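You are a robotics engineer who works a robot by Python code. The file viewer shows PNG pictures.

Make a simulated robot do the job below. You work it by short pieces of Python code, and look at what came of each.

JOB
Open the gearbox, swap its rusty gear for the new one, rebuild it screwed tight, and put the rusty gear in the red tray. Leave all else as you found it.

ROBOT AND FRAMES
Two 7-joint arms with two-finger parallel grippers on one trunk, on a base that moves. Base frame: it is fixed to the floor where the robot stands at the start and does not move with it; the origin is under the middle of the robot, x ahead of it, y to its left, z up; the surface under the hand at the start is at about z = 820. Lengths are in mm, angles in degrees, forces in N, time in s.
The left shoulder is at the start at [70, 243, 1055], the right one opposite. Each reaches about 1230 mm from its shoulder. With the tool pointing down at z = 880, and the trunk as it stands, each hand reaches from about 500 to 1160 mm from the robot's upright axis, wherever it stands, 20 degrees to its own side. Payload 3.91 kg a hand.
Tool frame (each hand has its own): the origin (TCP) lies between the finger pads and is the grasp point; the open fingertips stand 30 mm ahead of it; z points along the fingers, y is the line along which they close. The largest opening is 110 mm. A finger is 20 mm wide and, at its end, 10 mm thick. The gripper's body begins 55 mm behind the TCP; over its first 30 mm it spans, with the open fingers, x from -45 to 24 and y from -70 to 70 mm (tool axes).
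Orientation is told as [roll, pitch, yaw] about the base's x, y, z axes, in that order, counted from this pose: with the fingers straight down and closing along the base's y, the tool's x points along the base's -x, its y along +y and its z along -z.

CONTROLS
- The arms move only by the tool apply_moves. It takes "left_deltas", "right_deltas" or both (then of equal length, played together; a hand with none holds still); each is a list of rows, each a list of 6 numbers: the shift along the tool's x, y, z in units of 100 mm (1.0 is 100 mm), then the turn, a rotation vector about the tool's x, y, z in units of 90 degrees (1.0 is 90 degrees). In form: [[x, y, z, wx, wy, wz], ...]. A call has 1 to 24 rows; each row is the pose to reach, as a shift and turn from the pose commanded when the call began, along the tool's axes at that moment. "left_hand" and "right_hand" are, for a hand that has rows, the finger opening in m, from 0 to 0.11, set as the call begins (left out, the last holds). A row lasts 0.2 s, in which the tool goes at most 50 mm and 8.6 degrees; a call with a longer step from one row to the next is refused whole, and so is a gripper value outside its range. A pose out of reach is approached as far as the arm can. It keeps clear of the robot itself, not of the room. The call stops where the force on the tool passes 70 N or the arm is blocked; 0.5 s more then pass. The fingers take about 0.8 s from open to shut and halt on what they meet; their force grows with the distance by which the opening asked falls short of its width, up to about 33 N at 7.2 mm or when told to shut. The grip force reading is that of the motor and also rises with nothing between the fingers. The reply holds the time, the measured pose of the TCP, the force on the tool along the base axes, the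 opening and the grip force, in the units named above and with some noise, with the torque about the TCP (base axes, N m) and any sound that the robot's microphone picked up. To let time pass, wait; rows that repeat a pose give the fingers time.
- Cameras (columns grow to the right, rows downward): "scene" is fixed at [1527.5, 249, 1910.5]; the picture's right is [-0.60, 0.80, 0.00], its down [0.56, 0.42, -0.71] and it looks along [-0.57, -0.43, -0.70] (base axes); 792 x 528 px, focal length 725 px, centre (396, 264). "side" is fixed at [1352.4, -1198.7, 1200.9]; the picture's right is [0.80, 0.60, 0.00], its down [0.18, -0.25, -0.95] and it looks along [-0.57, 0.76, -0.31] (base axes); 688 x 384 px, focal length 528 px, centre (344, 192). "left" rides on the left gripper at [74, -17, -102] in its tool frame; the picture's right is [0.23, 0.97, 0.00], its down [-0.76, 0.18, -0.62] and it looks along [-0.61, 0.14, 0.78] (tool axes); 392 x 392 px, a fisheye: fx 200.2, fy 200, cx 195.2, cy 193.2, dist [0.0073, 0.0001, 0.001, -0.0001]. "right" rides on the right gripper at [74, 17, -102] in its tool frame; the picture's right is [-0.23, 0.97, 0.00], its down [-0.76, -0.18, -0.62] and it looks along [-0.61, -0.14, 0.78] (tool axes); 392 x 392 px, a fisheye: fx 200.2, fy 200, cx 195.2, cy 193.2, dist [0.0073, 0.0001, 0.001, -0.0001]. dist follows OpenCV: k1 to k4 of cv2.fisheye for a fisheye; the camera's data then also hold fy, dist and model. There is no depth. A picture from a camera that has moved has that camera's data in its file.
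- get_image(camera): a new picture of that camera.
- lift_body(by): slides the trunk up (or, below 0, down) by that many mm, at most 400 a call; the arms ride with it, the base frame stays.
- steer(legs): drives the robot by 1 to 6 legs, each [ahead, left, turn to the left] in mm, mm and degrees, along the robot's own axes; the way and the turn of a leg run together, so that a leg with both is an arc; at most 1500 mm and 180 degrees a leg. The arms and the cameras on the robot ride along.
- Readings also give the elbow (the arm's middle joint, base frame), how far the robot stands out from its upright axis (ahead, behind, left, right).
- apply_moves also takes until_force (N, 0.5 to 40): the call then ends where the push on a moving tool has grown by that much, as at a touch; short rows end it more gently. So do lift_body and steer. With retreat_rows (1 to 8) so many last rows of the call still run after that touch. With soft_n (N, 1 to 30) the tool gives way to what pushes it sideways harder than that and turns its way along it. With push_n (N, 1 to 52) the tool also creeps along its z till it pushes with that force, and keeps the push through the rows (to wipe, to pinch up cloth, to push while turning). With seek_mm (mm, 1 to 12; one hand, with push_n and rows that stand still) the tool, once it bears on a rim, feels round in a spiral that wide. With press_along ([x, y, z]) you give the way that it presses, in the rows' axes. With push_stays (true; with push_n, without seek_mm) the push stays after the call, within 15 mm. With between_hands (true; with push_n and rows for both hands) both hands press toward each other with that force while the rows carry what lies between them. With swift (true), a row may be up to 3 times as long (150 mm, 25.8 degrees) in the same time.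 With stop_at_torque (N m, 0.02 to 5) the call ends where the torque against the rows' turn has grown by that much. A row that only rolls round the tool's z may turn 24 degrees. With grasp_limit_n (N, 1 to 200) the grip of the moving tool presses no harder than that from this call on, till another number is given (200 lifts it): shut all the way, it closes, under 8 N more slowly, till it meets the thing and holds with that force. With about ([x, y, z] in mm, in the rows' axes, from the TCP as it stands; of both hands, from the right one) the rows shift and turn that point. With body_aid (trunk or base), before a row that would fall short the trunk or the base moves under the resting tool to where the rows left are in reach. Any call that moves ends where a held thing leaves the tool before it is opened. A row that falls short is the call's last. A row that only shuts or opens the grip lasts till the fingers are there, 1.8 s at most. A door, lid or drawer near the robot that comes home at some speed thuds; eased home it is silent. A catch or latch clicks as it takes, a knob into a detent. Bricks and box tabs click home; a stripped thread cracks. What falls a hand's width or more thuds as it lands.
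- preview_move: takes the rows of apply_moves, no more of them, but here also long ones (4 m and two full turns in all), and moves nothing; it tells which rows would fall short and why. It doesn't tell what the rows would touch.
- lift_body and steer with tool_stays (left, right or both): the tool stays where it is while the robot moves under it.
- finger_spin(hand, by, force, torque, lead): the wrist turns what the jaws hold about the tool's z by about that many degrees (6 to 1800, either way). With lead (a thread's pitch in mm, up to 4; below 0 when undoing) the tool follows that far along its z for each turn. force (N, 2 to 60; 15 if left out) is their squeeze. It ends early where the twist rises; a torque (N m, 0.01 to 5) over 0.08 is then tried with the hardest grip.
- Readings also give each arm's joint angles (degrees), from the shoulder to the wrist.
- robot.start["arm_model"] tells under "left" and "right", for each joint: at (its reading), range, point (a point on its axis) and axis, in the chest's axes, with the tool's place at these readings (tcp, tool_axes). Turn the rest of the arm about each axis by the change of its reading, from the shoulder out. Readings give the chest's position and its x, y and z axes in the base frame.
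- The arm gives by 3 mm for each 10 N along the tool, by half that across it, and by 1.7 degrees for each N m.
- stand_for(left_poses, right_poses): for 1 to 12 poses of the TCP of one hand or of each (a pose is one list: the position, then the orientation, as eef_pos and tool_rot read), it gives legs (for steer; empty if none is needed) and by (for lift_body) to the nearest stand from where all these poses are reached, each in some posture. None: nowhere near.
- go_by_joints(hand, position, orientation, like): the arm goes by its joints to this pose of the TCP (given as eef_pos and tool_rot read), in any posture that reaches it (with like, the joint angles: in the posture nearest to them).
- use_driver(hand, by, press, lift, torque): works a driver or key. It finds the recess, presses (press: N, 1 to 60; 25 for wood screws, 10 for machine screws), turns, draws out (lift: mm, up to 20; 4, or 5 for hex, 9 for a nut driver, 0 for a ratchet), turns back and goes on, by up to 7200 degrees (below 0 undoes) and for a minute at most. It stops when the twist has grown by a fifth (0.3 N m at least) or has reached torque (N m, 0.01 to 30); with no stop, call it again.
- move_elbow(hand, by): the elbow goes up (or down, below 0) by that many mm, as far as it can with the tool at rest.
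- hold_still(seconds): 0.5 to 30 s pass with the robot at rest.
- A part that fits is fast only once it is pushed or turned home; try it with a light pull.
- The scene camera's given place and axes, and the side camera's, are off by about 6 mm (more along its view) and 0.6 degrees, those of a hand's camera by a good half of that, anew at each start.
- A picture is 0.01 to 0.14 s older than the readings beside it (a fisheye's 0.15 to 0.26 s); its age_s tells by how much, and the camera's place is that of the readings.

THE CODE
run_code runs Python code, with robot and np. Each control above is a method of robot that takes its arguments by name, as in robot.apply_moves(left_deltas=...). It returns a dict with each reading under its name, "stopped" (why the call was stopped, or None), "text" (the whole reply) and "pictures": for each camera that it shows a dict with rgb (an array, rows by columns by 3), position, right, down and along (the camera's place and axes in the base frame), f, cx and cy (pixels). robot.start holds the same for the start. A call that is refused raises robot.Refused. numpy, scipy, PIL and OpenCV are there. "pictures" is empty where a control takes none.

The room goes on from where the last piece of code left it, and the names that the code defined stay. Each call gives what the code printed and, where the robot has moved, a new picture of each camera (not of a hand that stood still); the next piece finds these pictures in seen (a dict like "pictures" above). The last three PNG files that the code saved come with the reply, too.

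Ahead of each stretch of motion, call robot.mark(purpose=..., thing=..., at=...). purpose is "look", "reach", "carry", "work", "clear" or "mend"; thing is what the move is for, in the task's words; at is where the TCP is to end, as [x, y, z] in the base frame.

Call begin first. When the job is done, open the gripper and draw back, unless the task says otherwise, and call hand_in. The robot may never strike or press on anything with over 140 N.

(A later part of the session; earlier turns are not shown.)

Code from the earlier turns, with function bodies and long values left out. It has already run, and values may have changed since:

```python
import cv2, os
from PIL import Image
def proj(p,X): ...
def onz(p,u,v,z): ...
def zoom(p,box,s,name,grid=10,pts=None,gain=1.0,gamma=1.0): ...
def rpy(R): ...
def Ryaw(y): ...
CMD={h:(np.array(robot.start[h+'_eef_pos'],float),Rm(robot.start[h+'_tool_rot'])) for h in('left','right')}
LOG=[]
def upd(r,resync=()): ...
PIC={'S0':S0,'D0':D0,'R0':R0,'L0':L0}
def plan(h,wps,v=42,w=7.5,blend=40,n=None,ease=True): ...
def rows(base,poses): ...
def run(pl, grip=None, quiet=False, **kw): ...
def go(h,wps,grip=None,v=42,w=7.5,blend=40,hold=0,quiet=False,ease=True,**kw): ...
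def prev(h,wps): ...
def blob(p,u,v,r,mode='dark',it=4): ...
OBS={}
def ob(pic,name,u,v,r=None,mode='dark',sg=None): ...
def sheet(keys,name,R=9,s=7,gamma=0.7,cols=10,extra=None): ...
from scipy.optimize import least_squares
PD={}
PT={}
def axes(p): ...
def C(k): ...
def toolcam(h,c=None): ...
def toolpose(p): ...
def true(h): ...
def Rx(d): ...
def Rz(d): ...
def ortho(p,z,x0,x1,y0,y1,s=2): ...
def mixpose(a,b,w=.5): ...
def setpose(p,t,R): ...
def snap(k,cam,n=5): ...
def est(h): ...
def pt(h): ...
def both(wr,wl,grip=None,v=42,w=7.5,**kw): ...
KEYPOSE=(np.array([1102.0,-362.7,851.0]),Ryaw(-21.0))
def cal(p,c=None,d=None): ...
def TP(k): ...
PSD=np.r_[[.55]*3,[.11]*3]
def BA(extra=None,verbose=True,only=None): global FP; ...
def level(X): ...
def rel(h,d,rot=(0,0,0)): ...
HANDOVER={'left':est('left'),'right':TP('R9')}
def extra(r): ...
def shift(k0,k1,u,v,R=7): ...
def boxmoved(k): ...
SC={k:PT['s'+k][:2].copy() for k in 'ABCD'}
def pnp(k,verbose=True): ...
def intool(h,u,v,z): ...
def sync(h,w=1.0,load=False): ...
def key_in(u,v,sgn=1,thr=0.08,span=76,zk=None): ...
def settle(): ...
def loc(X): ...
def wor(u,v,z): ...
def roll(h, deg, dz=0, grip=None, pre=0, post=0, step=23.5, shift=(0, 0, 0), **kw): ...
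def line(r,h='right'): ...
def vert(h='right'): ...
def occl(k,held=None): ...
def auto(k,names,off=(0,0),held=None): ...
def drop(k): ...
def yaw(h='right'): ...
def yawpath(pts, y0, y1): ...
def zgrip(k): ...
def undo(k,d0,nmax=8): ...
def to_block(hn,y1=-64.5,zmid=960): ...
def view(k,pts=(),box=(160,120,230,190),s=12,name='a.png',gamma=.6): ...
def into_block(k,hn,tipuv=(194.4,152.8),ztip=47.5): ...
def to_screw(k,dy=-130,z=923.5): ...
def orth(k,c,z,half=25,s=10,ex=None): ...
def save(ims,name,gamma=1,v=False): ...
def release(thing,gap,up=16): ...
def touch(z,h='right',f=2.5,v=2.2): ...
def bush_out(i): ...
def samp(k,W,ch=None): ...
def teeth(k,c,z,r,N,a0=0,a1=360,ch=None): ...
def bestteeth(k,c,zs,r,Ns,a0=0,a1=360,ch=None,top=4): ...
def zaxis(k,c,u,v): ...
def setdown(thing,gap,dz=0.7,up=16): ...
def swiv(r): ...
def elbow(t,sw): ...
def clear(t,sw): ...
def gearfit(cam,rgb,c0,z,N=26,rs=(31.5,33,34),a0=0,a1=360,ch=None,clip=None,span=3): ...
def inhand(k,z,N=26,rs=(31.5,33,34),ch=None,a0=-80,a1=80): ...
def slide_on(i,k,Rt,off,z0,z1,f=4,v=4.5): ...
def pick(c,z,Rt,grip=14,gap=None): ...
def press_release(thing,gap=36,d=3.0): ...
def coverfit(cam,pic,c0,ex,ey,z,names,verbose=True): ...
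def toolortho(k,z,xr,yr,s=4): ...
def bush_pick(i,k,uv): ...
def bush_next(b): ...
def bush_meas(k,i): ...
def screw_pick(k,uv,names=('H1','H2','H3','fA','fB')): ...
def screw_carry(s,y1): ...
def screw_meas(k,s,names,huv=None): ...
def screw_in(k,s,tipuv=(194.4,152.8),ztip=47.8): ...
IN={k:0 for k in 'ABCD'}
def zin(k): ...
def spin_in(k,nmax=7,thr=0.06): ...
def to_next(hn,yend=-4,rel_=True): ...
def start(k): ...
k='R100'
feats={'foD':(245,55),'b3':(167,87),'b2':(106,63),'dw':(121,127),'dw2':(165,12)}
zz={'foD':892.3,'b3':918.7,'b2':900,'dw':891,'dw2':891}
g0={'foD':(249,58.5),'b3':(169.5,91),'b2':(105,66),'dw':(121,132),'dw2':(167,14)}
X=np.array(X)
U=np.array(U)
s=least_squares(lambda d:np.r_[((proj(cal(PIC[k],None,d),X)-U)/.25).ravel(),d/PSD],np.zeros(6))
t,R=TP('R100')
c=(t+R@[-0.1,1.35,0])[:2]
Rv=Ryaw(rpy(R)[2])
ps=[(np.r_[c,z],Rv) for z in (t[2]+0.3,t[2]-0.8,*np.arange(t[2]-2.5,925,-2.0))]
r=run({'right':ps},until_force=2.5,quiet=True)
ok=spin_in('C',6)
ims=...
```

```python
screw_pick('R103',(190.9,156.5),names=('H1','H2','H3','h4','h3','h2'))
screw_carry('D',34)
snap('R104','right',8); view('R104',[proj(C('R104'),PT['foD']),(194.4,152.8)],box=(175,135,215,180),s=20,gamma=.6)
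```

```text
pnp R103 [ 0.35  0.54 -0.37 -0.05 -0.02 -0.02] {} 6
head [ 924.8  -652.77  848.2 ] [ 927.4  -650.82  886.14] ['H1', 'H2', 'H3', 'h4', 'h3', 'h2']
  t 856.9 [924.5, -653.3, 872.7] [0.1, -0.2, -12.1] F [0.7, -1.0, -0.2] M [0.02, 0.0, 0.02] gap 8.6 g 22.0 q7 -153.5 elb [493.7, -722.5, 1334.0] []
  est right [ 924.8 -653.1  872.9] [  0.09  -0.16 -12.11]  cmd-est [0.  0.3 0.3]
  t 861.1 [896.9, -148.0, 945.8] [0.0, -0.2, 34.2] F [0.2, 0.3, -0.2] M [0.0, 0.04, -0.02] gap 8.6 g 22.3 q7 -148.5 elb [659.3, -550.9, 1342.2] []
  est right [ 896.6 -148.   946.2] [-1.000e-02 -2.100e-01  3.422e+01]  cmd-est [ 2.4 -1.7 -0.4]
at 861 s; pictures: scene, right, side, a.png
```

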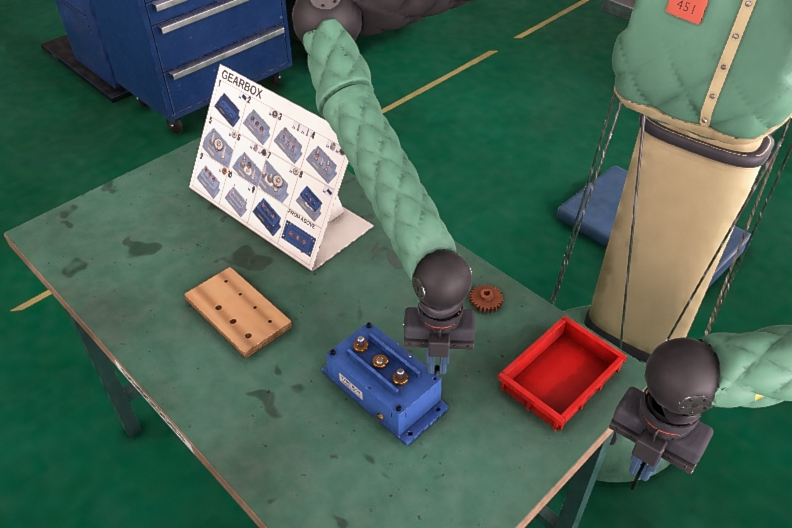

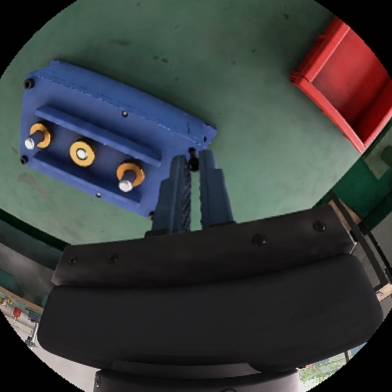

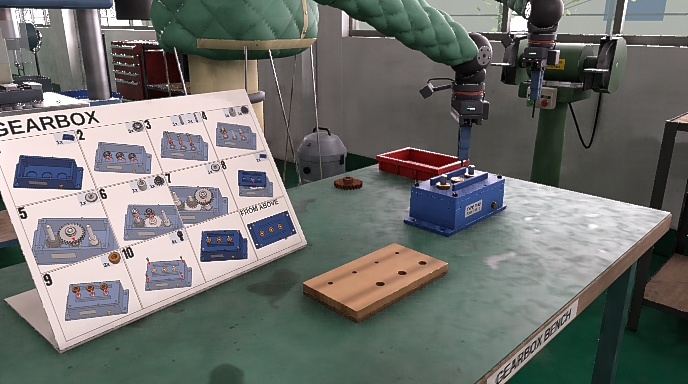

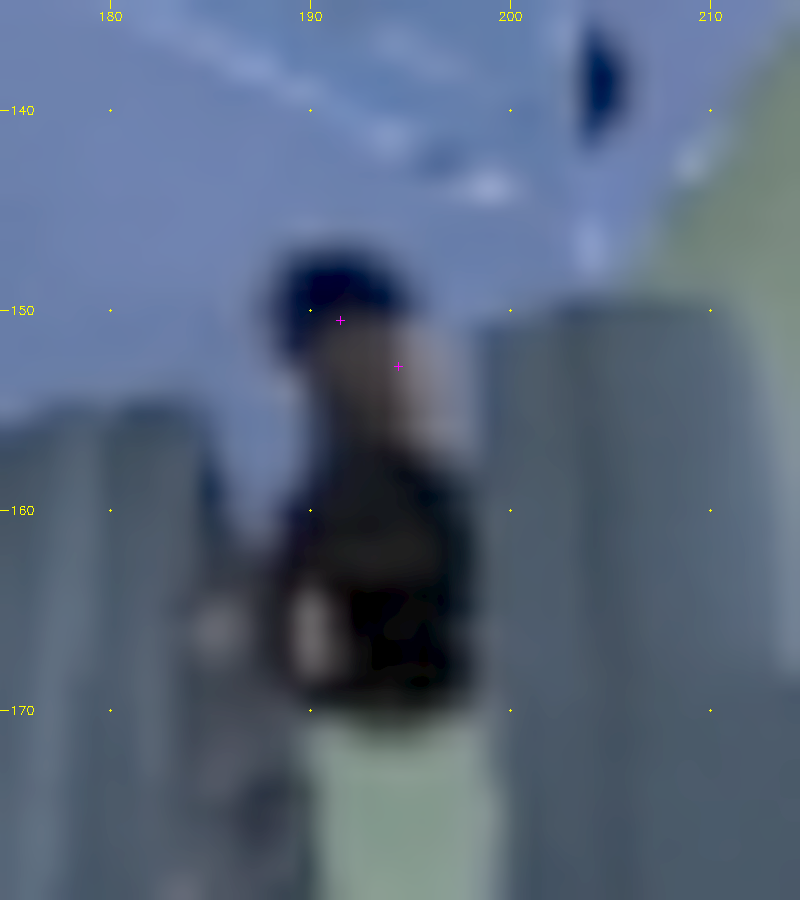

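```python
screw_meas('R104','D',['sA','sB','fD'][:2],None)
OBS[('R104','foD')]=(191.5,150.0,.25); t,R=pnp('R104'); print(t.round(2))
ok=screw_in('R104','D',(193.9,153.2),46.8); print(ok)
if ok: start('D')
snap('R105','right',8); view('R105',[proj(C('R105'),PT['foD'])],box=(175,135,215,180),s=20,gamma=.6)
```

```text
pnp R104 [ 0.6   0.01  0.16 -0.02 -0.02  0.05] {} 2
[ 897.22 -147.96  946.41] [-0.04 -0.22 34.26] ['sA', 'sB']
  pnp R104 [ 0.39  0.13  0.21 -0.03 -0.02  0.08] {} 3
[ 897.   -147.84  946.46]
tip [-0.1 -0.5 46.8] d [-0.29 -2.12  7.66]
  t 863.8 [900.1, -149.4, 927.2] [0.0, -0.2, 34.2] F [2.0, 1.4, -1.2] M [0.07, -0.04, 0.04] gap 8.5 g 21.8 q7 -148.9 elb [663.2, -546.5, 1343.1] ["stopped in row 10 (right hand): the force on the tool changed by as much as was asked; the commanded pose now lies on the row's line, as far along as the tool got"]
  est right [ 900.7 -149.7  927.1] [ 0.06 -0.2  34.16]  cmd-est [-2.   0.3  0. ]
True
  t 867.2 [898.7, -149.7, 925.8] [0.4, -0.2, 87.1] F [-4.1, 2.5, 3.5] M [0.05, 0.04, -0.03] gap 8.5 g 21.6 q7 153.4 elb [618.4, -561.6, 1223.0] []
  est right [ 899.1 -149.3  926.7] [ 0.32 -0.18 87.11]  cmd-est [-0.4 -0.1 -2.2]
at 867 s; pictures: scene, right, side, a.png
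```

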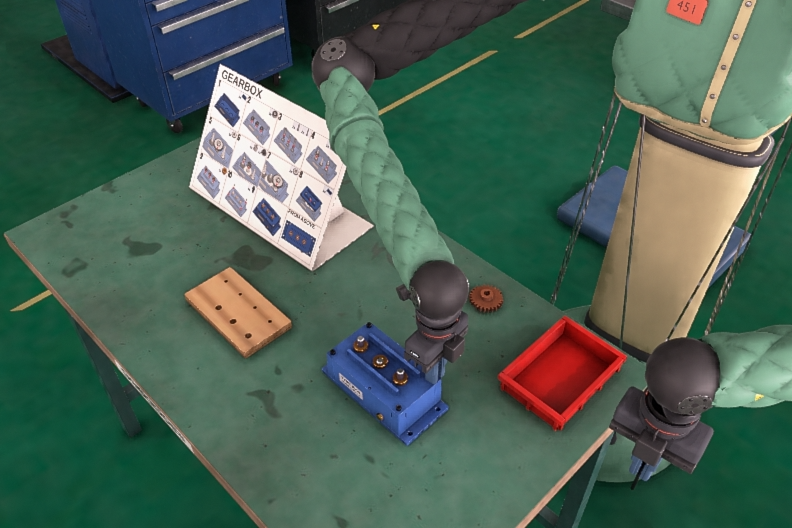

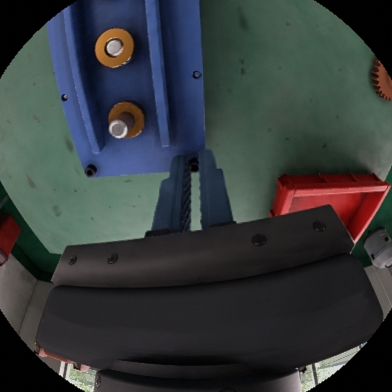

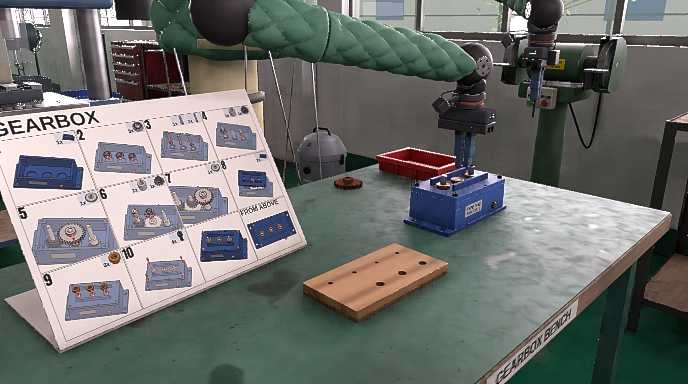

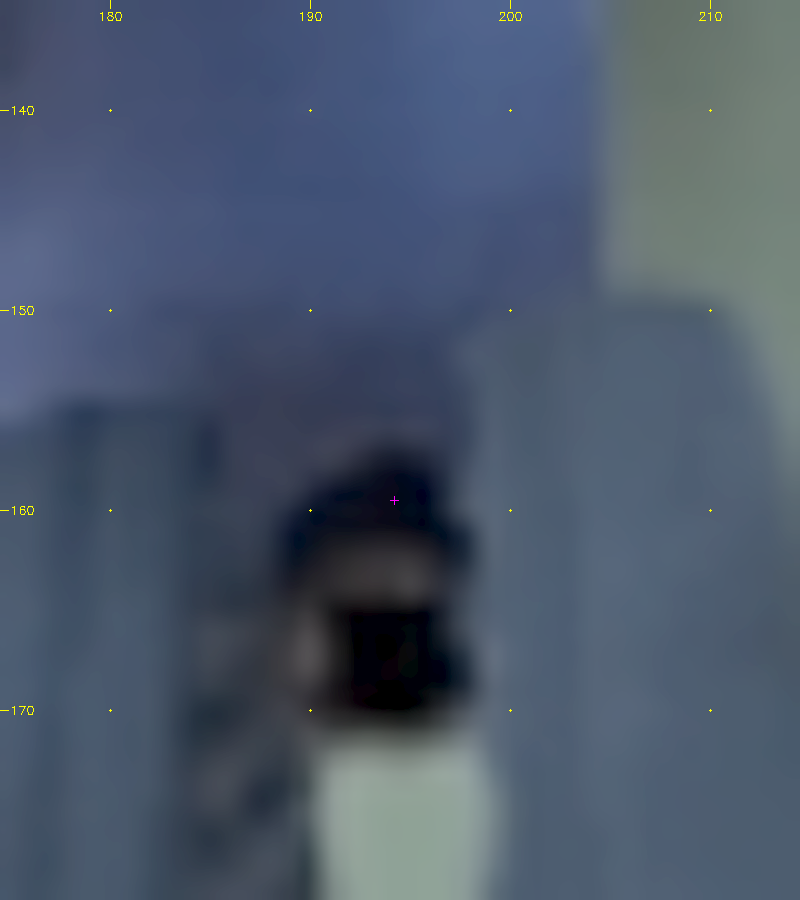

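```python
robot.mark(purpose='work',thing='gearbox screw',at=[*SC['D'],928])
r=run({'right':[(CMD['right'][0]+[-0.5,0.3,1.8],CMD['right'][1])]*2},{'right':17},quiet=True)
r=upd(robot.move_elbow(hand='right',by=130)); line(r); sync('right',1.0); pt('right')
ok=spin_in('D',6); print(ok,IN)
snap('R106','right'); view('R106',[],box=(160,125,230,190),s=10,gamma=.6,name='b.png')
```

```text
t 870.4 [898.9, -152.1, 925.0] [-0.1, 0.2, 87.1] F [0.2, 0.6, 0.3] M [-0.01, -0.02, -0.05] gap 17.7 g 0.0 q7 158.6 elb [670.0, -537.4, 1358.1] []
  est right [ 899.1 -151.7  925.8] [-2.000e-02  2.500e-01  8.709e+01]  cmd-est [0. 0. 0.]
617  t 878.4 [899.0, -150.0, 927.8] [0.0, -0.3, 88.5] F [2.8, 2.1, -0.2] M [0.05, -0.07, 0.02] gap 7.9 g 16.4 q7 157.2 elb [668.7, -539.4, 1360.7] []
932  t 887.4 [899.9, -149.8, 926.8] [-0.1, -0.2, 88.0] F [1.7, 4.3, 3.7] M [0.08, -0.06, 0.0] gap 7.8 g 13.8 q7 157.6 elb [668.5, -535.0, 1361.7] []
1248  t 896.2 [899.0, -150.6, 925.9] [0.0, 0.0, 87.8] F [1.5, 1.8, 0.2] M [0.08, -0.07, 0.0] gap 8.7 g 21.7 q7 157.9 elb [669.7, -535.7, 1359.1] []
1564  t 904.2 [899.7, -150.0, 924.2] [-0.2, 0.0, 87.9] F [2.1, 1.6, -0.4] M [0.08, -0.03, 0.04] gap 8.7 g 20.8 q7 158.3 elb [673.3, -531.5, 1367.6] []
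1879  t 912.3 [899.4, -150.3, 922.5] [0.1, -0.2, 88.2] F [-2.9, -0.3, 1.8] M [-0.01, 0.14, 0.02] gap 8.7 g 19.4 q7 157.7 elb [675.9, -531.7, 1368.5] []
1904  t 917.8 [898.2, -149.6, 923.3] [0.0, 0.3, 19.2] F [-1.2, 0.9, 0.7] M [0.04, 0.05, 0.0] gap 8.5 g 17.8 q7 -133.1 elb [684.8, -518.4, 1394.0] ['stopped in row 5 (right hand): the torque grew by the amount asked; the commanded pose is now the measured one']
True {'A': 1836.6, 'B': 1880.4, 'C': 1868.9999999999998, 'D': 1904.3999999999999}
at 918 s; pictures: scene, right, side, b.png
```

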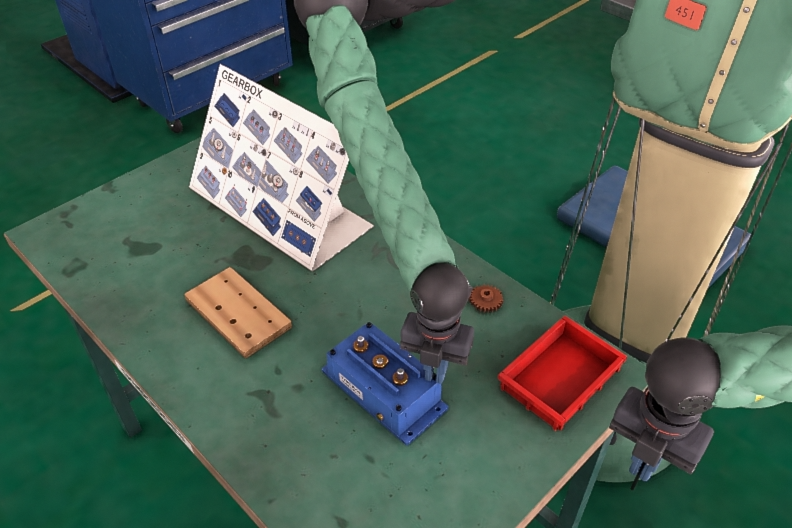

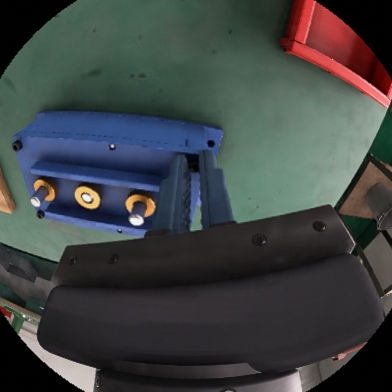

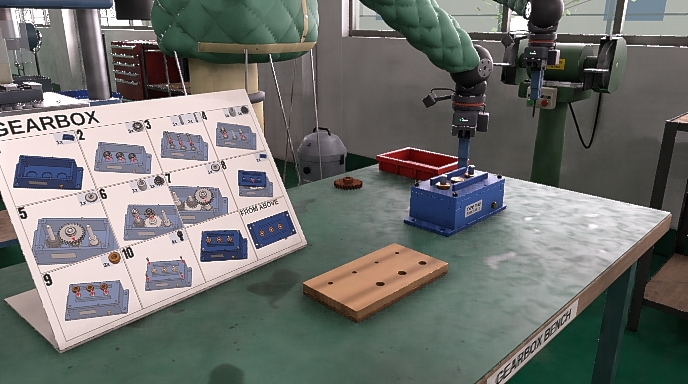

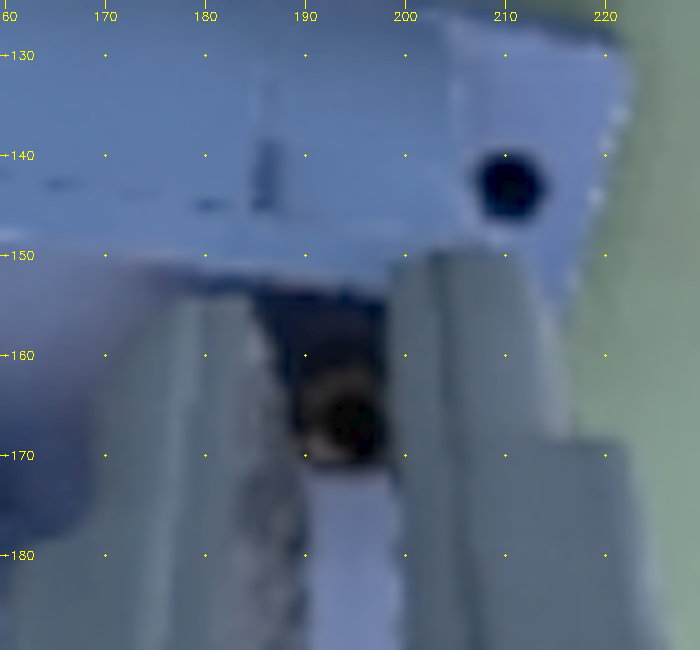

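```python
print(type(LOG),len(LOG)); 
print(LOG[0].keys() if isinstance(LOG[0],dict) else LOG[0])
for r in LOG:
    if r['time_s']<210:
        print(r['time_s'],'L',r['left_eef_pos'],r['left_tool_rot'],r['left_finger_gap'],r['left_moment'][2],r['left_wrist_force'][2],r['left_elbow'],'| R',r['right_eef_pos'],r['right_tool_rot'],r['right_finger_gap'],r['right_elbow'][2],(r['stopped'] or '')[:0])
```

```text
, -27.1, 1416.0] [0.1, 0.2, 0.1] 110.0 0.03 0.0 [685.9, 334.4, 1400.0] | R [979.4, -416.4, 1032.7] [-0.2, -0.2, -13.9] 60.0 1465.4 
16.6 L [975.5, -25.9, 1415.4] [0.1, 0.2, 0.1] 110.0 0.0 0.7 [682.1, 335.1, 1403.8] | R [1089.3, -357.2, 902.3] [-0.1, 0.2, -18.6] 29.8 1351.2 
17.8 L [975.4, -25.8, 1415.5] [0.1, 0.2, 0.1] 110.0 -0.02 -0.5 [682.1, 335.1, 1403.8] | R [1104.1, -363.1, 854.8] [-0.1, 0.2, -21.2] 22.1 1309.5 
19.6 L [975.7, -24.8, 1415.7] [0.1, 0.2, 0.1] 110.0 0.02 -0.1 [682.1, 335.1, 1403.8] | R [1101.6, -362.3, 850.5] [-0.1, 0.2, -21.2] 22.1 1309.1 
21.6 L [975.4, -24.7, 1416.0] [0.1, 0.2, 0.1] 110.0 -0.02 -0.1 [682.1, 335.1, 1403.8] | R [1101.1, -362.7, 850.9] [0.1, -0.2, -21.0] 4.2 1309.7 
25.4 L [1021.2, -228.2, 1089.6] [-44.9, -0.1, 10.0] 36.0 -0.01 0.3 [655.8, 279.1, 1175.5] | R [1041.9, -351.1, 1003.9] [0.4, 45.0, -79.7] 4.2 1325.0 
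26.7 L [1029.3, -289.4, 1030.4] [-44.9, -0.1, 10.0] 21.9 -0.01 0.1 [663.3, 220.8, 1153.7] | R [1041.9, -350.2, 1004.4] [0.4, 44.9, -79.6] 4.2 1328.3 
27.2 L [1029.3, -289.1, 1027.6] [-44.7, 0.0, 9.8] 4.6 -0.05 -0.3 [663.3, 220.8, 1153.7] | R [1042.1, -350.4, 1004.2] [0.3, 44.8, -79.7] 4.2 1328.3 
28.7 L [1029.1, -288.8, 1028.0] [-44.8, 0.0, 9.9] 4.5 0.0 0.3 [661.8, 221.6, 1154.4] | R [1045.1, -364.4, 1017.1] [0.3, 44.9, -79.7] 24.6 1334.9 
31.2 L [963.3, -325.8, 992.4] [0.0, 0.0, -19.9] 4.5 -0.03 -0.4 [718.7, 120.3, 1251.7] | R [966.4, -573.6, 1020.9] [-0.1, 0.1, -85.2] 24.6 1443.7 
31.9 L [964.9, -325.2, 979.4] [0.0, 0.0, -19.9] 4.5 0.03 0.5 [717.8, 117.6, 1243.1] | R [966.3, -574.1, 1020.9] [-0.1, 0.1, -85.3] 24.6 1443.7 
97.2 L [963.3, -324.3, 979.5] [-0.4, 1.9, 61.5] 4.5 0.0 -0.2 [565.6, -34.4, 1026.0] | R [966.7, -575.1, 1019.8] [-0.1, 0.1, -85.3] 24.6 1446.2 
100.3 L [962.4, -324.6, 978.9] [-0.6, 2.1, 61.5] 4.5 0.01 0.1 [737.3, 105.9, 1356.5] | R [966.7, -574.9, 1019.7] [-0.1, 0.1, -85.2] 24.6 1443.1 
103.2 L [876.2, -311.8, 979.1] [-0.1, 0.2, -29.7] 4.5 -0.02 -0.1 [739.4, 137.0, 1369.8] | R [966.8, -574.9, 1019.5] [-0.1, 0.1, -85.2] 24.6 1442.4 
104.5 L [875.5, -313.7, 975.5] [-0.2, -0.2, -30.7] 4.5 0.0 0.0 [737.1, 137.6, 1366.0] | R [966.5, -575.1, 1019.8] [-0.1, 0.1, -85.3] 24.6 1442.4 
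108.9 L [875.1, -314.0, 975.5] [-0.3, -0.2, 41.4] 4.5 -0.03 5.1 [738.5, 145.2, 1345.5] | R [966.3, -575.2, 1020.0] [-0.1, 0.1, -85.3] 24.6 1442.4 
113.5 L [876.2, -312.5, 971.8] [-0.2, 0.4, -26.7] 4.6 0.04 -0.2 [733.2, 145.9, 1337.5] | R [966.9, -575.3, 1019.3] [-0.1, 0.1, -85.3] 24.6 1442.4 
114.1 L [876.0, -312.9, 971.8] [0.1, 0.5, -18.7] 4.6 -0.03 1.0 [732.9, 146.8, 1333.0] | R [966.5, -575.0, 1019.9] [-0.1, 0.1, -85.3] 24.6 1442.4 
114.8 L [876.1, -312.6, 971.7] [-0.3, 0.4, -14.6] 4.6 -0.02 2.2 [733.0, 150.9, 1333.9] | R [966.5, -575.0, 1019.8] [-0.1, 0.1, -85.3] 24.6 1442.4 
115.2 L [876.4, -312.9, 971.8] [-0.2, 0.7, -11.1] 4.6 -0.11 2.5 [733.5, 147.8, 1332.9] | R [966.3, -575.2, 1019.8] [-0.1, 0.1, -85.3] 24.6 1442.9 
115.9 L [876.1, -312.8, 971.7] [-0.4, 0.4, -6.8] 4.6 -0.08 2.4 [734.0, 150.6, 1332.1] | R [966.6, -575.1, 1019.6] [-0.1, 0.1, -85.2] 24.6 1442.4 
116.3 L [876.2, -312.7, 971.7] [-0.5, 0.6, -3.0] 4.6 -0.02 1.6 [736.0, 150.8, 1329.5] | R [966.5, -575.2, 1019.6] [-0.1, 0.1, -85.3] 24.6 1446.0 
116.8 L [875.8, -312.7, 971.7] [-0.4, 0.3, 1.0] 4.6 -0.03 1.6 [730.5, 150.4, 1328.8] | R [966.4, -575.2, 1019.8] [-0.1, 0.1, -85.3] 24.6 1446.0 
117.4 L [876.4, -313.0, 971.8] [-0.2, 0.7, 5.1] 4.6 0.0 2.1 [733.6, 146.8, 1330.8] | R [966.5, -574.9, 1020.0] [-0.1, 0.1, -85.3] 24.6 1444.0 
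117.9 L [875.2, -312.7, 971.0] [-0.1, 1.0, 9.1] 4.6 -0.02 2.3 [731.4, 150.0, 1328.8] | R [966.6, -574.9, 1019.7] [-0.1, 0.1, -85.3] 24.6 1444.0 
118.4 L [875.3, -313.0, 972.4] [-0.4, 0.4, 13.1] 4.6 -0.02 2.6 [732.6, 150.0, 1329.6] | R [966.5, -575.2, 1019.8] [-0.1, 0.1, -85.3] 24.6 1444.3 
118.9 L [875.4, -312.8, 972.4] [-0.5, 0.5, 17.1] 4.6 -0.01 2.1 [732.2, 152.0, 1324.3] | R [966.6, -575.1, 1019.7] [-0.1, 0.1, -85.3] 24.6 1444.3 
120.4 L [874.8, -313.2, 972.6] [-0.9, 0.5, 79.3] 4.6 0.0 1.9 [728.6, 154.6, 1313.9] | R [966.7, -575.1, 1019.8] [-0.1, 0.1, -85.3] 24.6 1442.3 
124.7 L [898.8, -148.8, 983.6] [0.2, -0.1, -49.9] 4.5 0.0 -0.9 [703.8, 284.9, 1362.8] | R [966.4, -575.0, 1019.8] [-0.1, 0.1, -85.3] 24.6 1443.1 
125.9 L [897.7, -147.1, 976.6] [0.1, 0.0, -49.8] 4.5 -0.01 0.1 [701.6, 284.6, 1355.7] | R [966.6, -575.0, 1019.7] [-0.1, 0.1, -85.3] 24.6 1443.1 
130.4 L [898.1, -148.2, 970.9] [-0.3, 0.4, 21.7] 4.6 -0.02 7.4 [698.4, 294.3, 1320.1] | R [966.3, -575.0, 1020.0] [-0.1, 0.1, -85.3] 24.6 1442.4 
130.8 L [897.9, -148.3, 970.9] [-0.3, 0.1, 24.7] 4.5 -0.02 7.5 [694.1, 292.7, 1319.1] | R [966.4, -575.1, 1019.8] [-0.1, 0.1, -85.3] 24.6 1442.4 
131.2 L [897.6, -148.4, 970.9] [-0.3, 0.0, 27.7] 4.5 -0.02 9.0 [696.1, 294.0, 1316.2] | R [966.4, -575.1, 1019.8] [-0.1, 0.1, -85.3] 24.6 1442.4 
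131.7 L [898.1, -148.7, 970.9] [-0.1, 0.3, 31.0] 4.5 0.0 7.5 [696.8, 291.7, 1317.4] | R [966.4, -575.2, 1019.8] [-0.1, 0.1, -85.3] 24.6 1442.4 
132.2 L [898.2, -148.8, 971.9] [-0.1, 0.1, 33.9] 4.5 -0.03 7.3 [693.5, 295.8, 1315.0] | R [966.4, -575.1, 1019.8] [-0.1, 0.1, -85.3] 24.6 1442.4 
132.9 L [898.6, -148.5, 972.0] [-0.2, 0.3, 38.2] 4.5 -0.02 8.3 [697.3, 291.9, 1317.3] | R [966.5, -575.2, 1019.8] [-0.1, 0.1, -85.3] 24.6 1439.7 
133.3 L [898.4, -148.5, 972.0] [-0.2, 0.1, 41.7] 4.5 0.0 7.6 [693.5, 292.9, 1315.6] | R [966.4, -575.0, 1019.8] [-0.1, 0.1, -85.3] 24.6 1439.7 
134.7 L [899.4, -149.9, 971.2] [-0.1, 0.1, 93.8] 4.5 0.0 5.6 [689.3, 297.0, 1296.8] | R [966.3, -575.1, 1020.0] [-0.1, 0.1, -85.3] 24.6 1441.6 
139.0 L [988.0, -161.5, 980.2] [0.4, 0.1, -39.3] 4.5 -0.01 -0.2 [713.6, 246.1, 1326.1] | R [966.6, -574.8, 1019.7] [-0.1, 0.1, -85.2] 24.6 1441.6 
139.8 L [984.6, -162.5, 977.2] [0.3, 0.1, -39.3] 4.5 -0.02 0.3 [713.1, 243.7, 1320.8] | R [966.4, -575.0, 1019.8] [-0.1, 0.1, -85.3] 24.6 1441.6 
146.4 L [983.7, -162.5, 976.3] [0.0, 0.0, 32.2] 4.5 0.02 5.8 [705.1, 249.4, 1292.9] | R [966.5, -575.0, 1019.7] [-0.1, 0.1, -85.3] 24.6 1438.5 
150.9 L [985.9, -161.1, 972.3] [-0.2, -0.2, -17.1] 4.5 -0.01 -1.5 [708.1, 251.4, 1291.3] | R [967.0, -575.0, 1019.4] [-0.1, 0.1, -85.3] 24.6 1439.3 
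151.5 L [986.0, -161.2, 972.2] [-0.3, -0.1, -8.9] 4.5 0.01 0.9 [704.8, 251.3, 1285.6] | R [966.5, -574.9, 1019.9] [-0.1, 0.1, -85.3] 24.6 1443.3 
152.0 L [985.7, -161.4, 972.2] [-0.1, -0.3, -6.2] 4.5 -0.06 1.6 [705.8, 251.8, 1285.8] | R [966.6, -575.2, 1019.6] [-0.1, 0.1, -85.3] 24.6 1441.1 
152.4 L [985.9, -161.4, 972.2] [-0.1, -0.1, -3.2] 4.5 0.0 1.3 [705.6, 249.5, 1281.2] | R [966.4, -575.0, 1019.9] [-0.1, 0.1, -85.3] 24.6 1441.1 
153.0 L [985.7, -161.0, 972.2] [-0.6, -0.2, -0.1] 4.5 -0.04 1.4 [706.1, 251.0, 1289.9] | R [966.5, -575.1, 1019.6] [-0.1, 0.1, -85.3] 24.6 1441.4 
153.4 L [985.3, -160.6, 970.2] [-0.2, -0.8, 3.0] 4.5 -0.06 0.9 [706.1, 251.0, 1289.9] | R [966.5, -575.0, 1019.7] [-0.1, 0.1, -85.3] 24.6 1445.7 
154.0 L [985.3, -160.3, 970.2] [-0.4, -0.6, 6.9] 4.5 -0.02 1.6 [704.3, 252.6, 1283.8] | R [966.5, -574.9, 1019.8] [-0.1, 0.1, -85.3] 24.6 1445.7 
155.6 L [985.0, -161.5, 971.4] [-0.5, 0.3, 79.4] 4.5 0.01 5.8 [699.7, 253.6, 1266.8] | R [966.4, -575.1, 1019.9] [-0.1, 0.1, -85.3] 24.6 1442.0 
156.4 L [985.7, -160.6, 986.2] [-0.4, 0.2, 79.3] 4.5 0.01 -0.8 [699.9, 257.7, 1271.9] | R [966.2, -575.0, 1020.1] [-0.1, 0.1, -85.3] 24.6 1442.0 
160.1 L [929.3, 89.4, 1036.9] [0.0, -0.1, 0.2] 4.5 0.01 0.2 [594.8, 461.6, 1332.8] | R [962.0, -324.6, 952.3] [-0.2, 0.0, -98.4] 25.4 1413.9 
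160.6 L [929.4, 89.5, 1036.7] [-0.1, -0.1, 0.2] 4.5 0.03 -0.7 [594.8, 461.6, 1332.8] | R [962.5, -324.4, 951.8] [-0.2, 0.0, -98.4] 25.4 1413.9 
161.8 L [929.3, 89.6, 1036.8] [-0.1, -0.1, 0.2] 4.5 -0.01 -0.1 [594.8, 461.6, 1332.8] | R [963.5, -325.1, 926.3] [0.3, -0.2, -98.3] 18.6 1397.7 
163.4 L [929.5, 89.4, 1036.6] [-0.1, -0.1, 0.2] 4.5 -0.01 -0.3 [593.1, 457.6, 1336.6] | R [964.3, -324.8, 922.2] [0.3, -0.2, -98.3] 18.6 1390.9 
164.0 L [929.4, 89.7, 1036.7] [-0.1, -0.1, 0.2] 4.5 0.02 0.1 [593.1, 457.6, 1336.6] | R [963.4, -324.0, 922.9] [0.3, -0.2, -98.3] 18.6 1394.8
at 918 s; pictures: none, as the robot has not moved
```

```python
print([k for k in PIC if k[0]=='L'],[k for k in PD if k[0]=='L'])
print({n:PT[n].round(1).tolist() for n in('sA','sB','sC','sD','b1','b2','b3','fA','fB','fC','fD','foA','foB','foC','foD')})
print(HANDOVER, KEYPOSE)
print(CMD['left'][0],rpy(CMD['left'][1])); pt('left')
```

```text
['L0', 'L1', 'L8', 'L9', 'L10', 'L11', 'L12', 'L13', 'L14', 'L15', 'L16', 'L17', 'L18', 'L19', 'L20'] ['L0', 'L1', 'L8', 'L11', 'L12', 'L13', 'L14', 'L18', 'L19']
{'sA': [876.1, -313.0, 894.2], 'sB': [963.0, -325.5, 894.2], 'sC': [986.2, -161.8, 894.2], 'sD': [899.0, -149.7, 894.2], 'b1': [922.9, -294.0, 897.8], 'b2': [930.2, -244.4, 897.8], 'b3': [937.0, -194.9, 897.7], 'fA': [882.5, -332.7, 827.5], 'fB': [951.8, -342.8, 827.5], 'fC': [979.7, -142.2, 827.5], 'fD': [910.6, -132.2, 827.5], 'foA': [876.1, -313.0, 892.0], 'foB': [963.0, -325.5, 892.0], 'foC': [986.2, -161.8, 892.0], 'foD': [899.0, -149.7, 892.0]}
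{'left': (array([1029.36843584, -288.83550411, 1028.92637154]), array([[-9.85136094e-01, -1.21255956e-01,  1.21671152e-01],
       [-1.71773930e-01,  6.98573513e-01, -6.94614111e-01],
       [-7.70145725e-04, -7.05189365e-01, -7.09018594e-01]])), 'right': (array([1041.0508125 , -350.25139549, 1004.71029488]), array([[-0.12783453,  0.98443182, -0.12063305],
       [ 0.6966367 ,  0.1756991 ,  0.69557683],
       [ 0.70594308,  0.00488133, -0.70825174]]))} (array([1102. , -362.7,  851. ]), array([[-0.93358043,  0.35836795,  0.        ],
       [ 0.35836795,  0.93358043,  0.        ],
       [ 0.        ,  0.        , -1.        ]]))
[ 929.76344463  210.4856968  1036.78649591] [-0.02401582 -0.08382732  0.25336694]
  est left [ 928.8  210.  1037.5] [-0.1  -0.11  0.27]  cmd-est [ 1.   0.5 -0.7]
at 918 s; pictures: none, as the robot has not moved
```

```python
p,R=CMD['right']
robot.mark(purpose='clear',thing='gearbox screw',at=list(p+[0,0,15]))
run({'right':[(p,R),(p+[0,0,2],R),(p+[0,0,14],R)]},{'right':24},quiet=True)
y0=yaw()
wr=[(p+[2,-8,55],R,20)]+yawpath([(np.r_[930,-300,1005],.45),(np.r_[1000,-570,1030],1)],y0,-80)
YK=5
wl=[(np.r_[965,-20,1030],Ryaw(3),40),(np.r_[SC['C'],1003],Ryaw(YK),15),(np.r_[SC['C'],981.5],Ryaw(YK))]
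robot.mark(purpose='reach',thing='gearbox screw',at=[*SC['C'],972])
r=both(wr,wl,quiet=True,w=8.3); r=settle(); line(r,'left'); line(r); pt('left')
def key_meas(k,s):
    snap(k,'left',8)
    new=auto(k,[n for n in['sA','sB','sC','sD','b2','fA','fB','fC','fD'] if n!='s'+s],held=(4,25,80))
    t,R=pnp(k); tip=t+R@intool('left',196.5,136.2,78); d=np.r_[SC[s],898]-tip
    print(t.round(2),rpy(R).round(2),[n for _,n in new],'tip',tip.round(2),'d',d.round(2))
    a=zoom(PIC[k],(178,116,214,152),18,None,grid=5,gamma=.6,pts=[proj(C(k),[*SC[s],898]),(196.5,136.2)])
    b=zoom(PIC[k],(0,0,392,324),2,None,grid=0,gamma=.8,pts=[proj(C(k),PT[n]) for _,n in new])
    Image.fromarray(np.hstack([a,b])).save('a.png'); return d
d=key_meas('L21','C')
```

```text
t 923.5 [985.0, -161.1, 979.8] [-0.2, 0.0, 5.0] F [0.6, 0.1, 0.3] M [0.02, 0.0, 0.03] gap 4.5 g 33.1 q7 68.8 elb [722.9, 267.6, 1283.7] []
  t 923.5 [1004.4, -570.3, 1027.8] [0.0, 0.1, -79.3] F [0.1, 0.1, 0.1] M [0.02, 0.0, 0.0] gap 23.7 g 0.1 q7 -80.8 elb [550.2, -684.0, 1438.7] []
  est left [ 984.8 -161.1  980.8] [-0.21 -0.07  4.95]  cmd-est [ 1.4 -0.7  0.7]
  pnp L21 [-0.3   0.44  0.67 -0.03  0.02 -0.02] {} 3
[ 984.52 -160.64  981.43] [-0.24 -0.05  4.93] ['sB', 'sD', 'b2'] tip [ 984.73 -161.26  903.43] d [ 1.48 -0.51 -5.43]
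at 924 s; pictures: scene, right, left, side, a.png
```

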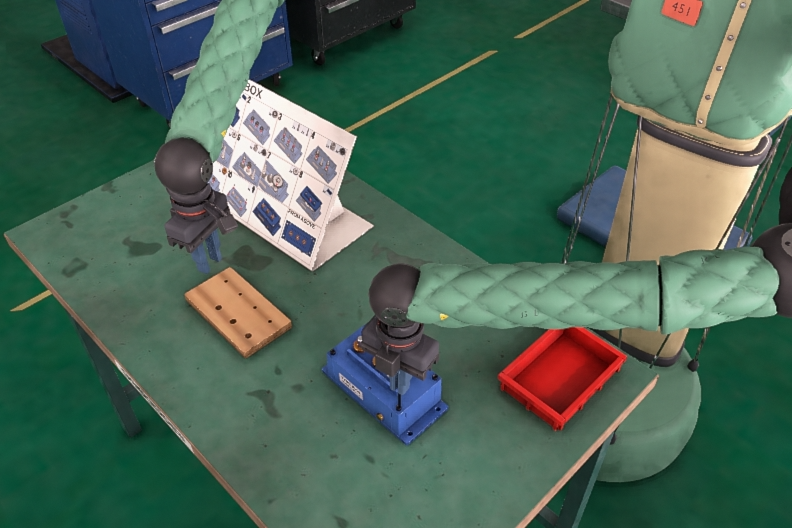

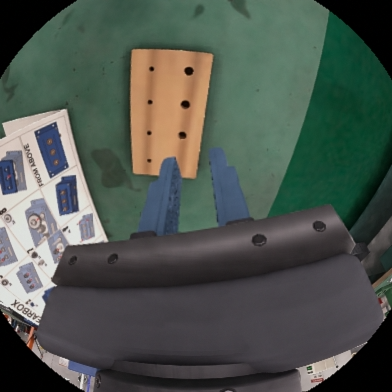

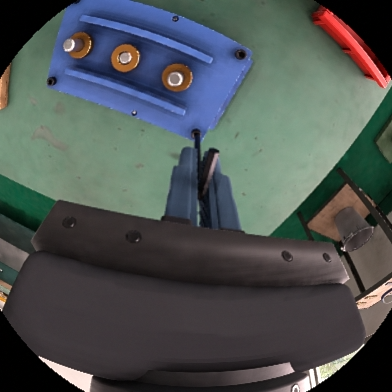

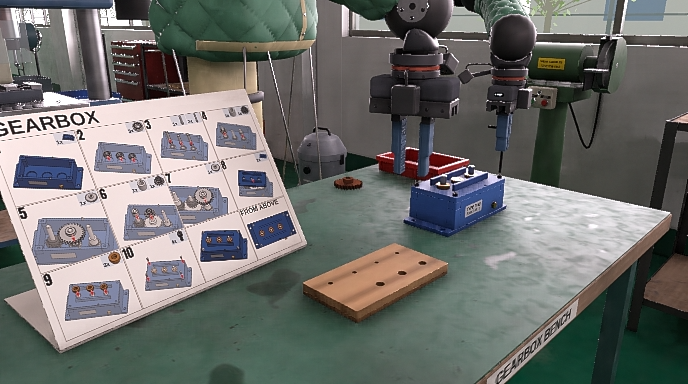

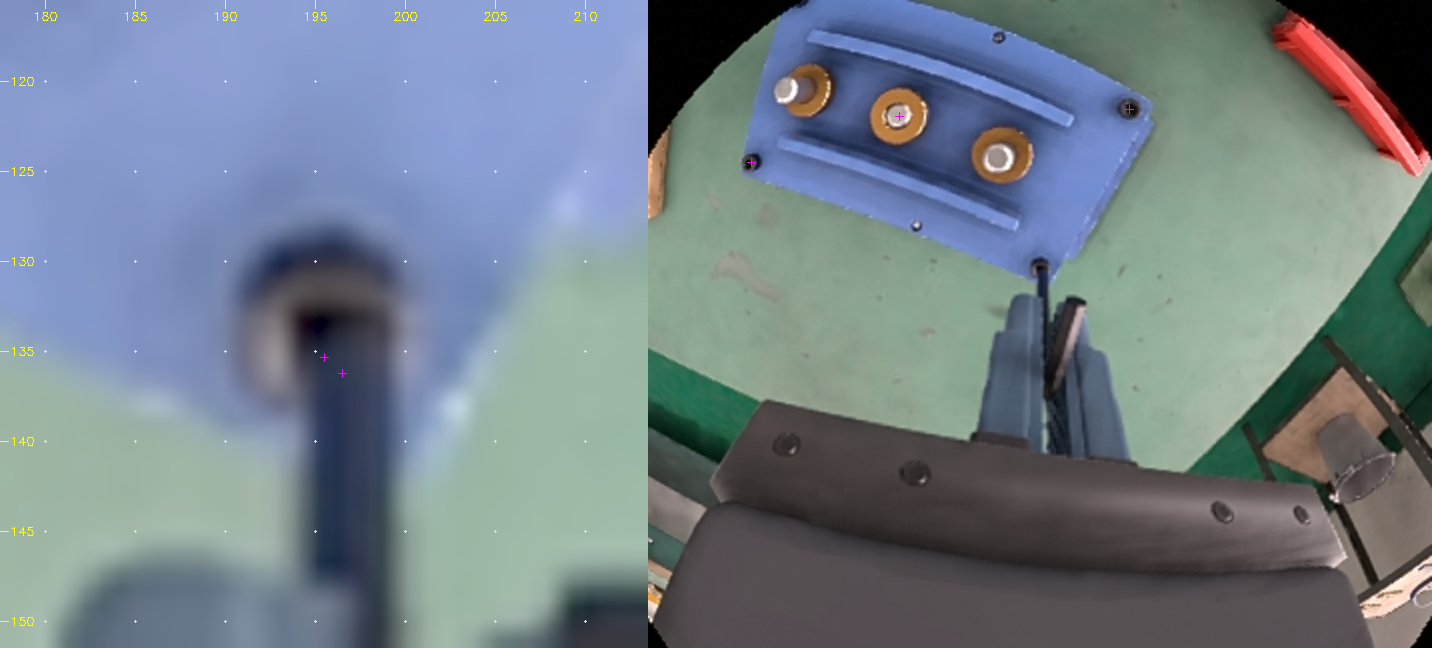

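```python
def key_down(k,s,z=976.9,adj=(0,0)):
    t,R=TP(k); tipt=intool('left',196.5,136.2,78); CMD['left']=(t,R); Rv=Ryaw(rpy(R)[2]); c=np.array(SC[s])+adj-(Rv@np.r_[tipt[:2],0])[:2]
    r=run({'left':[(np.r_[c,(t[2]+z)/2],Rv),(np.r_[c,z],Rv),(np.r_[c,z],Rv)]},quiet=True); line(r,'left')
key_down('L21','C',adj=(-0.1,0.1))
d=key_meas('L22','C')
```

```text
t 924.4 [988.4, -161.6, 977.5] [0.3, 0.1, 4.9] F [-0.7, 0.7, 0.1] M [0.02, 0.0, -0.02] gap 4.5 g 33.2 q7 68.3 elb [725.2, 263.3, 1282.8] []
  pnp L22 [-0.95  0.08  0.49 -0.04  0.04 -0.01] {} 3
[ 987.43 -162.23  977.36] [0.29 0.19 4.88] ['sB', 'sD', 'b2'] tip [ 987.27 -162.17  899.36] d [-1.05  0.4  -1.36]
at 924 s; pictures: scene, left, side, a.png
```

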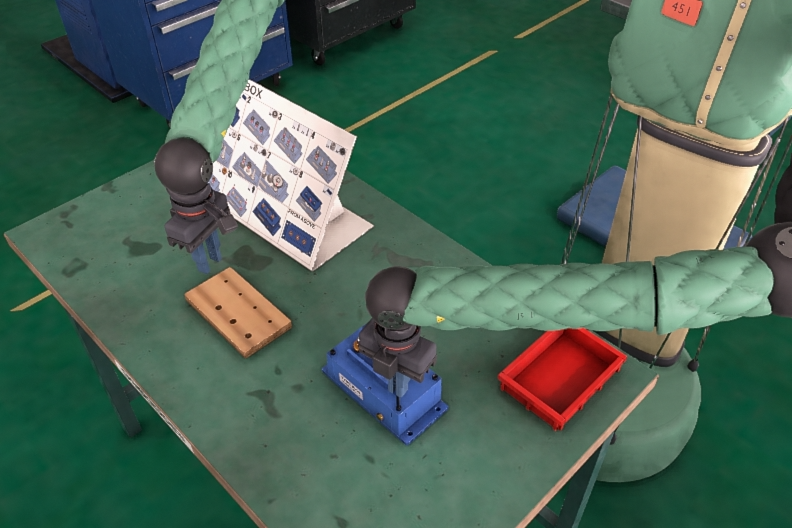

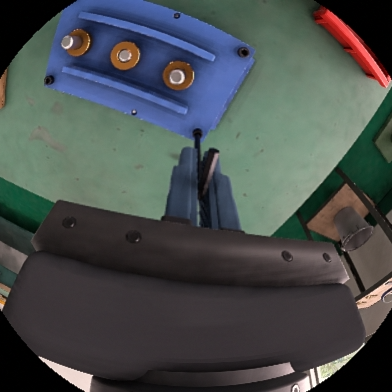

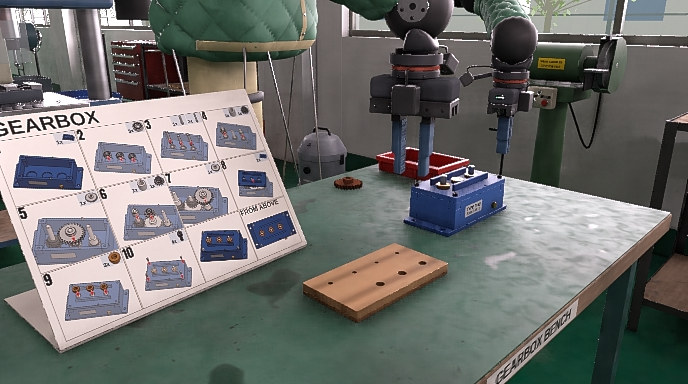

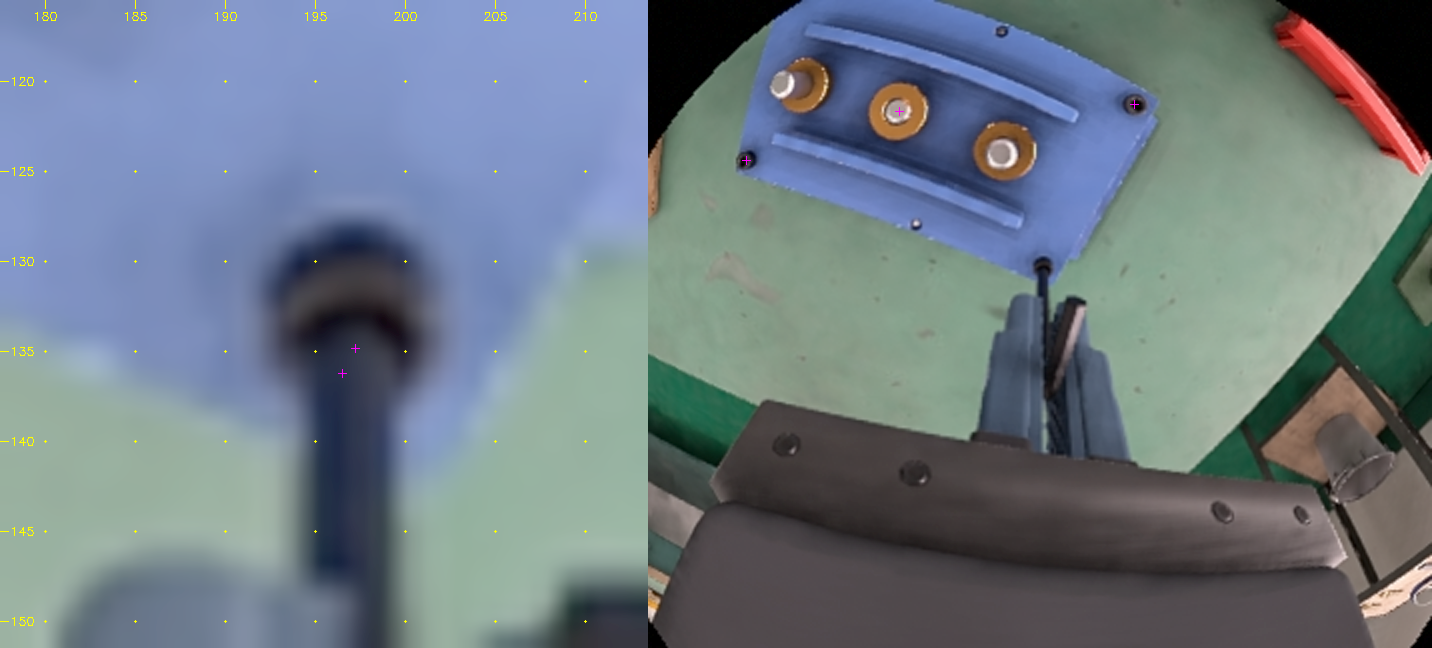

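```python
def key_turn(s,d,thr=0.12,span=84,gain=0.8):
    robot.mark(purpose='work',thing='gearbox screw',at=[*SC[s],972])
    p,R=CMD['left']; dt=R.T@np.r_[gain*np.array(d[:2]),0]
    rw=[[dt[0]/100,dt[1]/100,0,0,0,0]]+[[dt[0]/100,dt[1]/100,0,0,0,a/90] for a in np.arange(4,span,4)]
    r=upd(robot.apply_moves(left_deltas=rw,push_n=7,stop_at_torque=thr)); line(r,'left'); sync('left',load=True); pt('left'); return r
r=key_turn('C',d)
d=key_meas('L23','C')
```

```text
t 929.3 [986.4, -161.4, 970.9] [0.1, 0.0, -69.5] F [1.0, -0.1, 0.4] M [0.0, -0.11, 0.04] gap 4.6 g 32.8 q7 -5.8 elb [721.9, 261.8, 1283.1] ['stopped in row 21 (left hand): the torque grew by the amount asked; the commanded pose is now the measured one']
  est left [ 985.7 -161.7  971. ] [ 8.00e-02 -5.00e-02 -6.95e+01]  cmd-est [-0.1  0.  -0.1]
  pnp L23 [-0.16  0.04  0.34 -0.03 -0.05 -0.01] {'sA': [0.0, -0.7], 'sD': [0.0, -0.6], 'fB': [2.2, 1.3]} 6
[ 985.56 -161.66  971.31] [  0.11  -0.1  -69.51] ['sA', 'sD', 'b2', 'fB', 'fC', 'fD'] tip [ 985.48 -161.92  893.31] d [0.73 0.15 4.69]
at 929 s; pictures: scene, left, side, a.png
```

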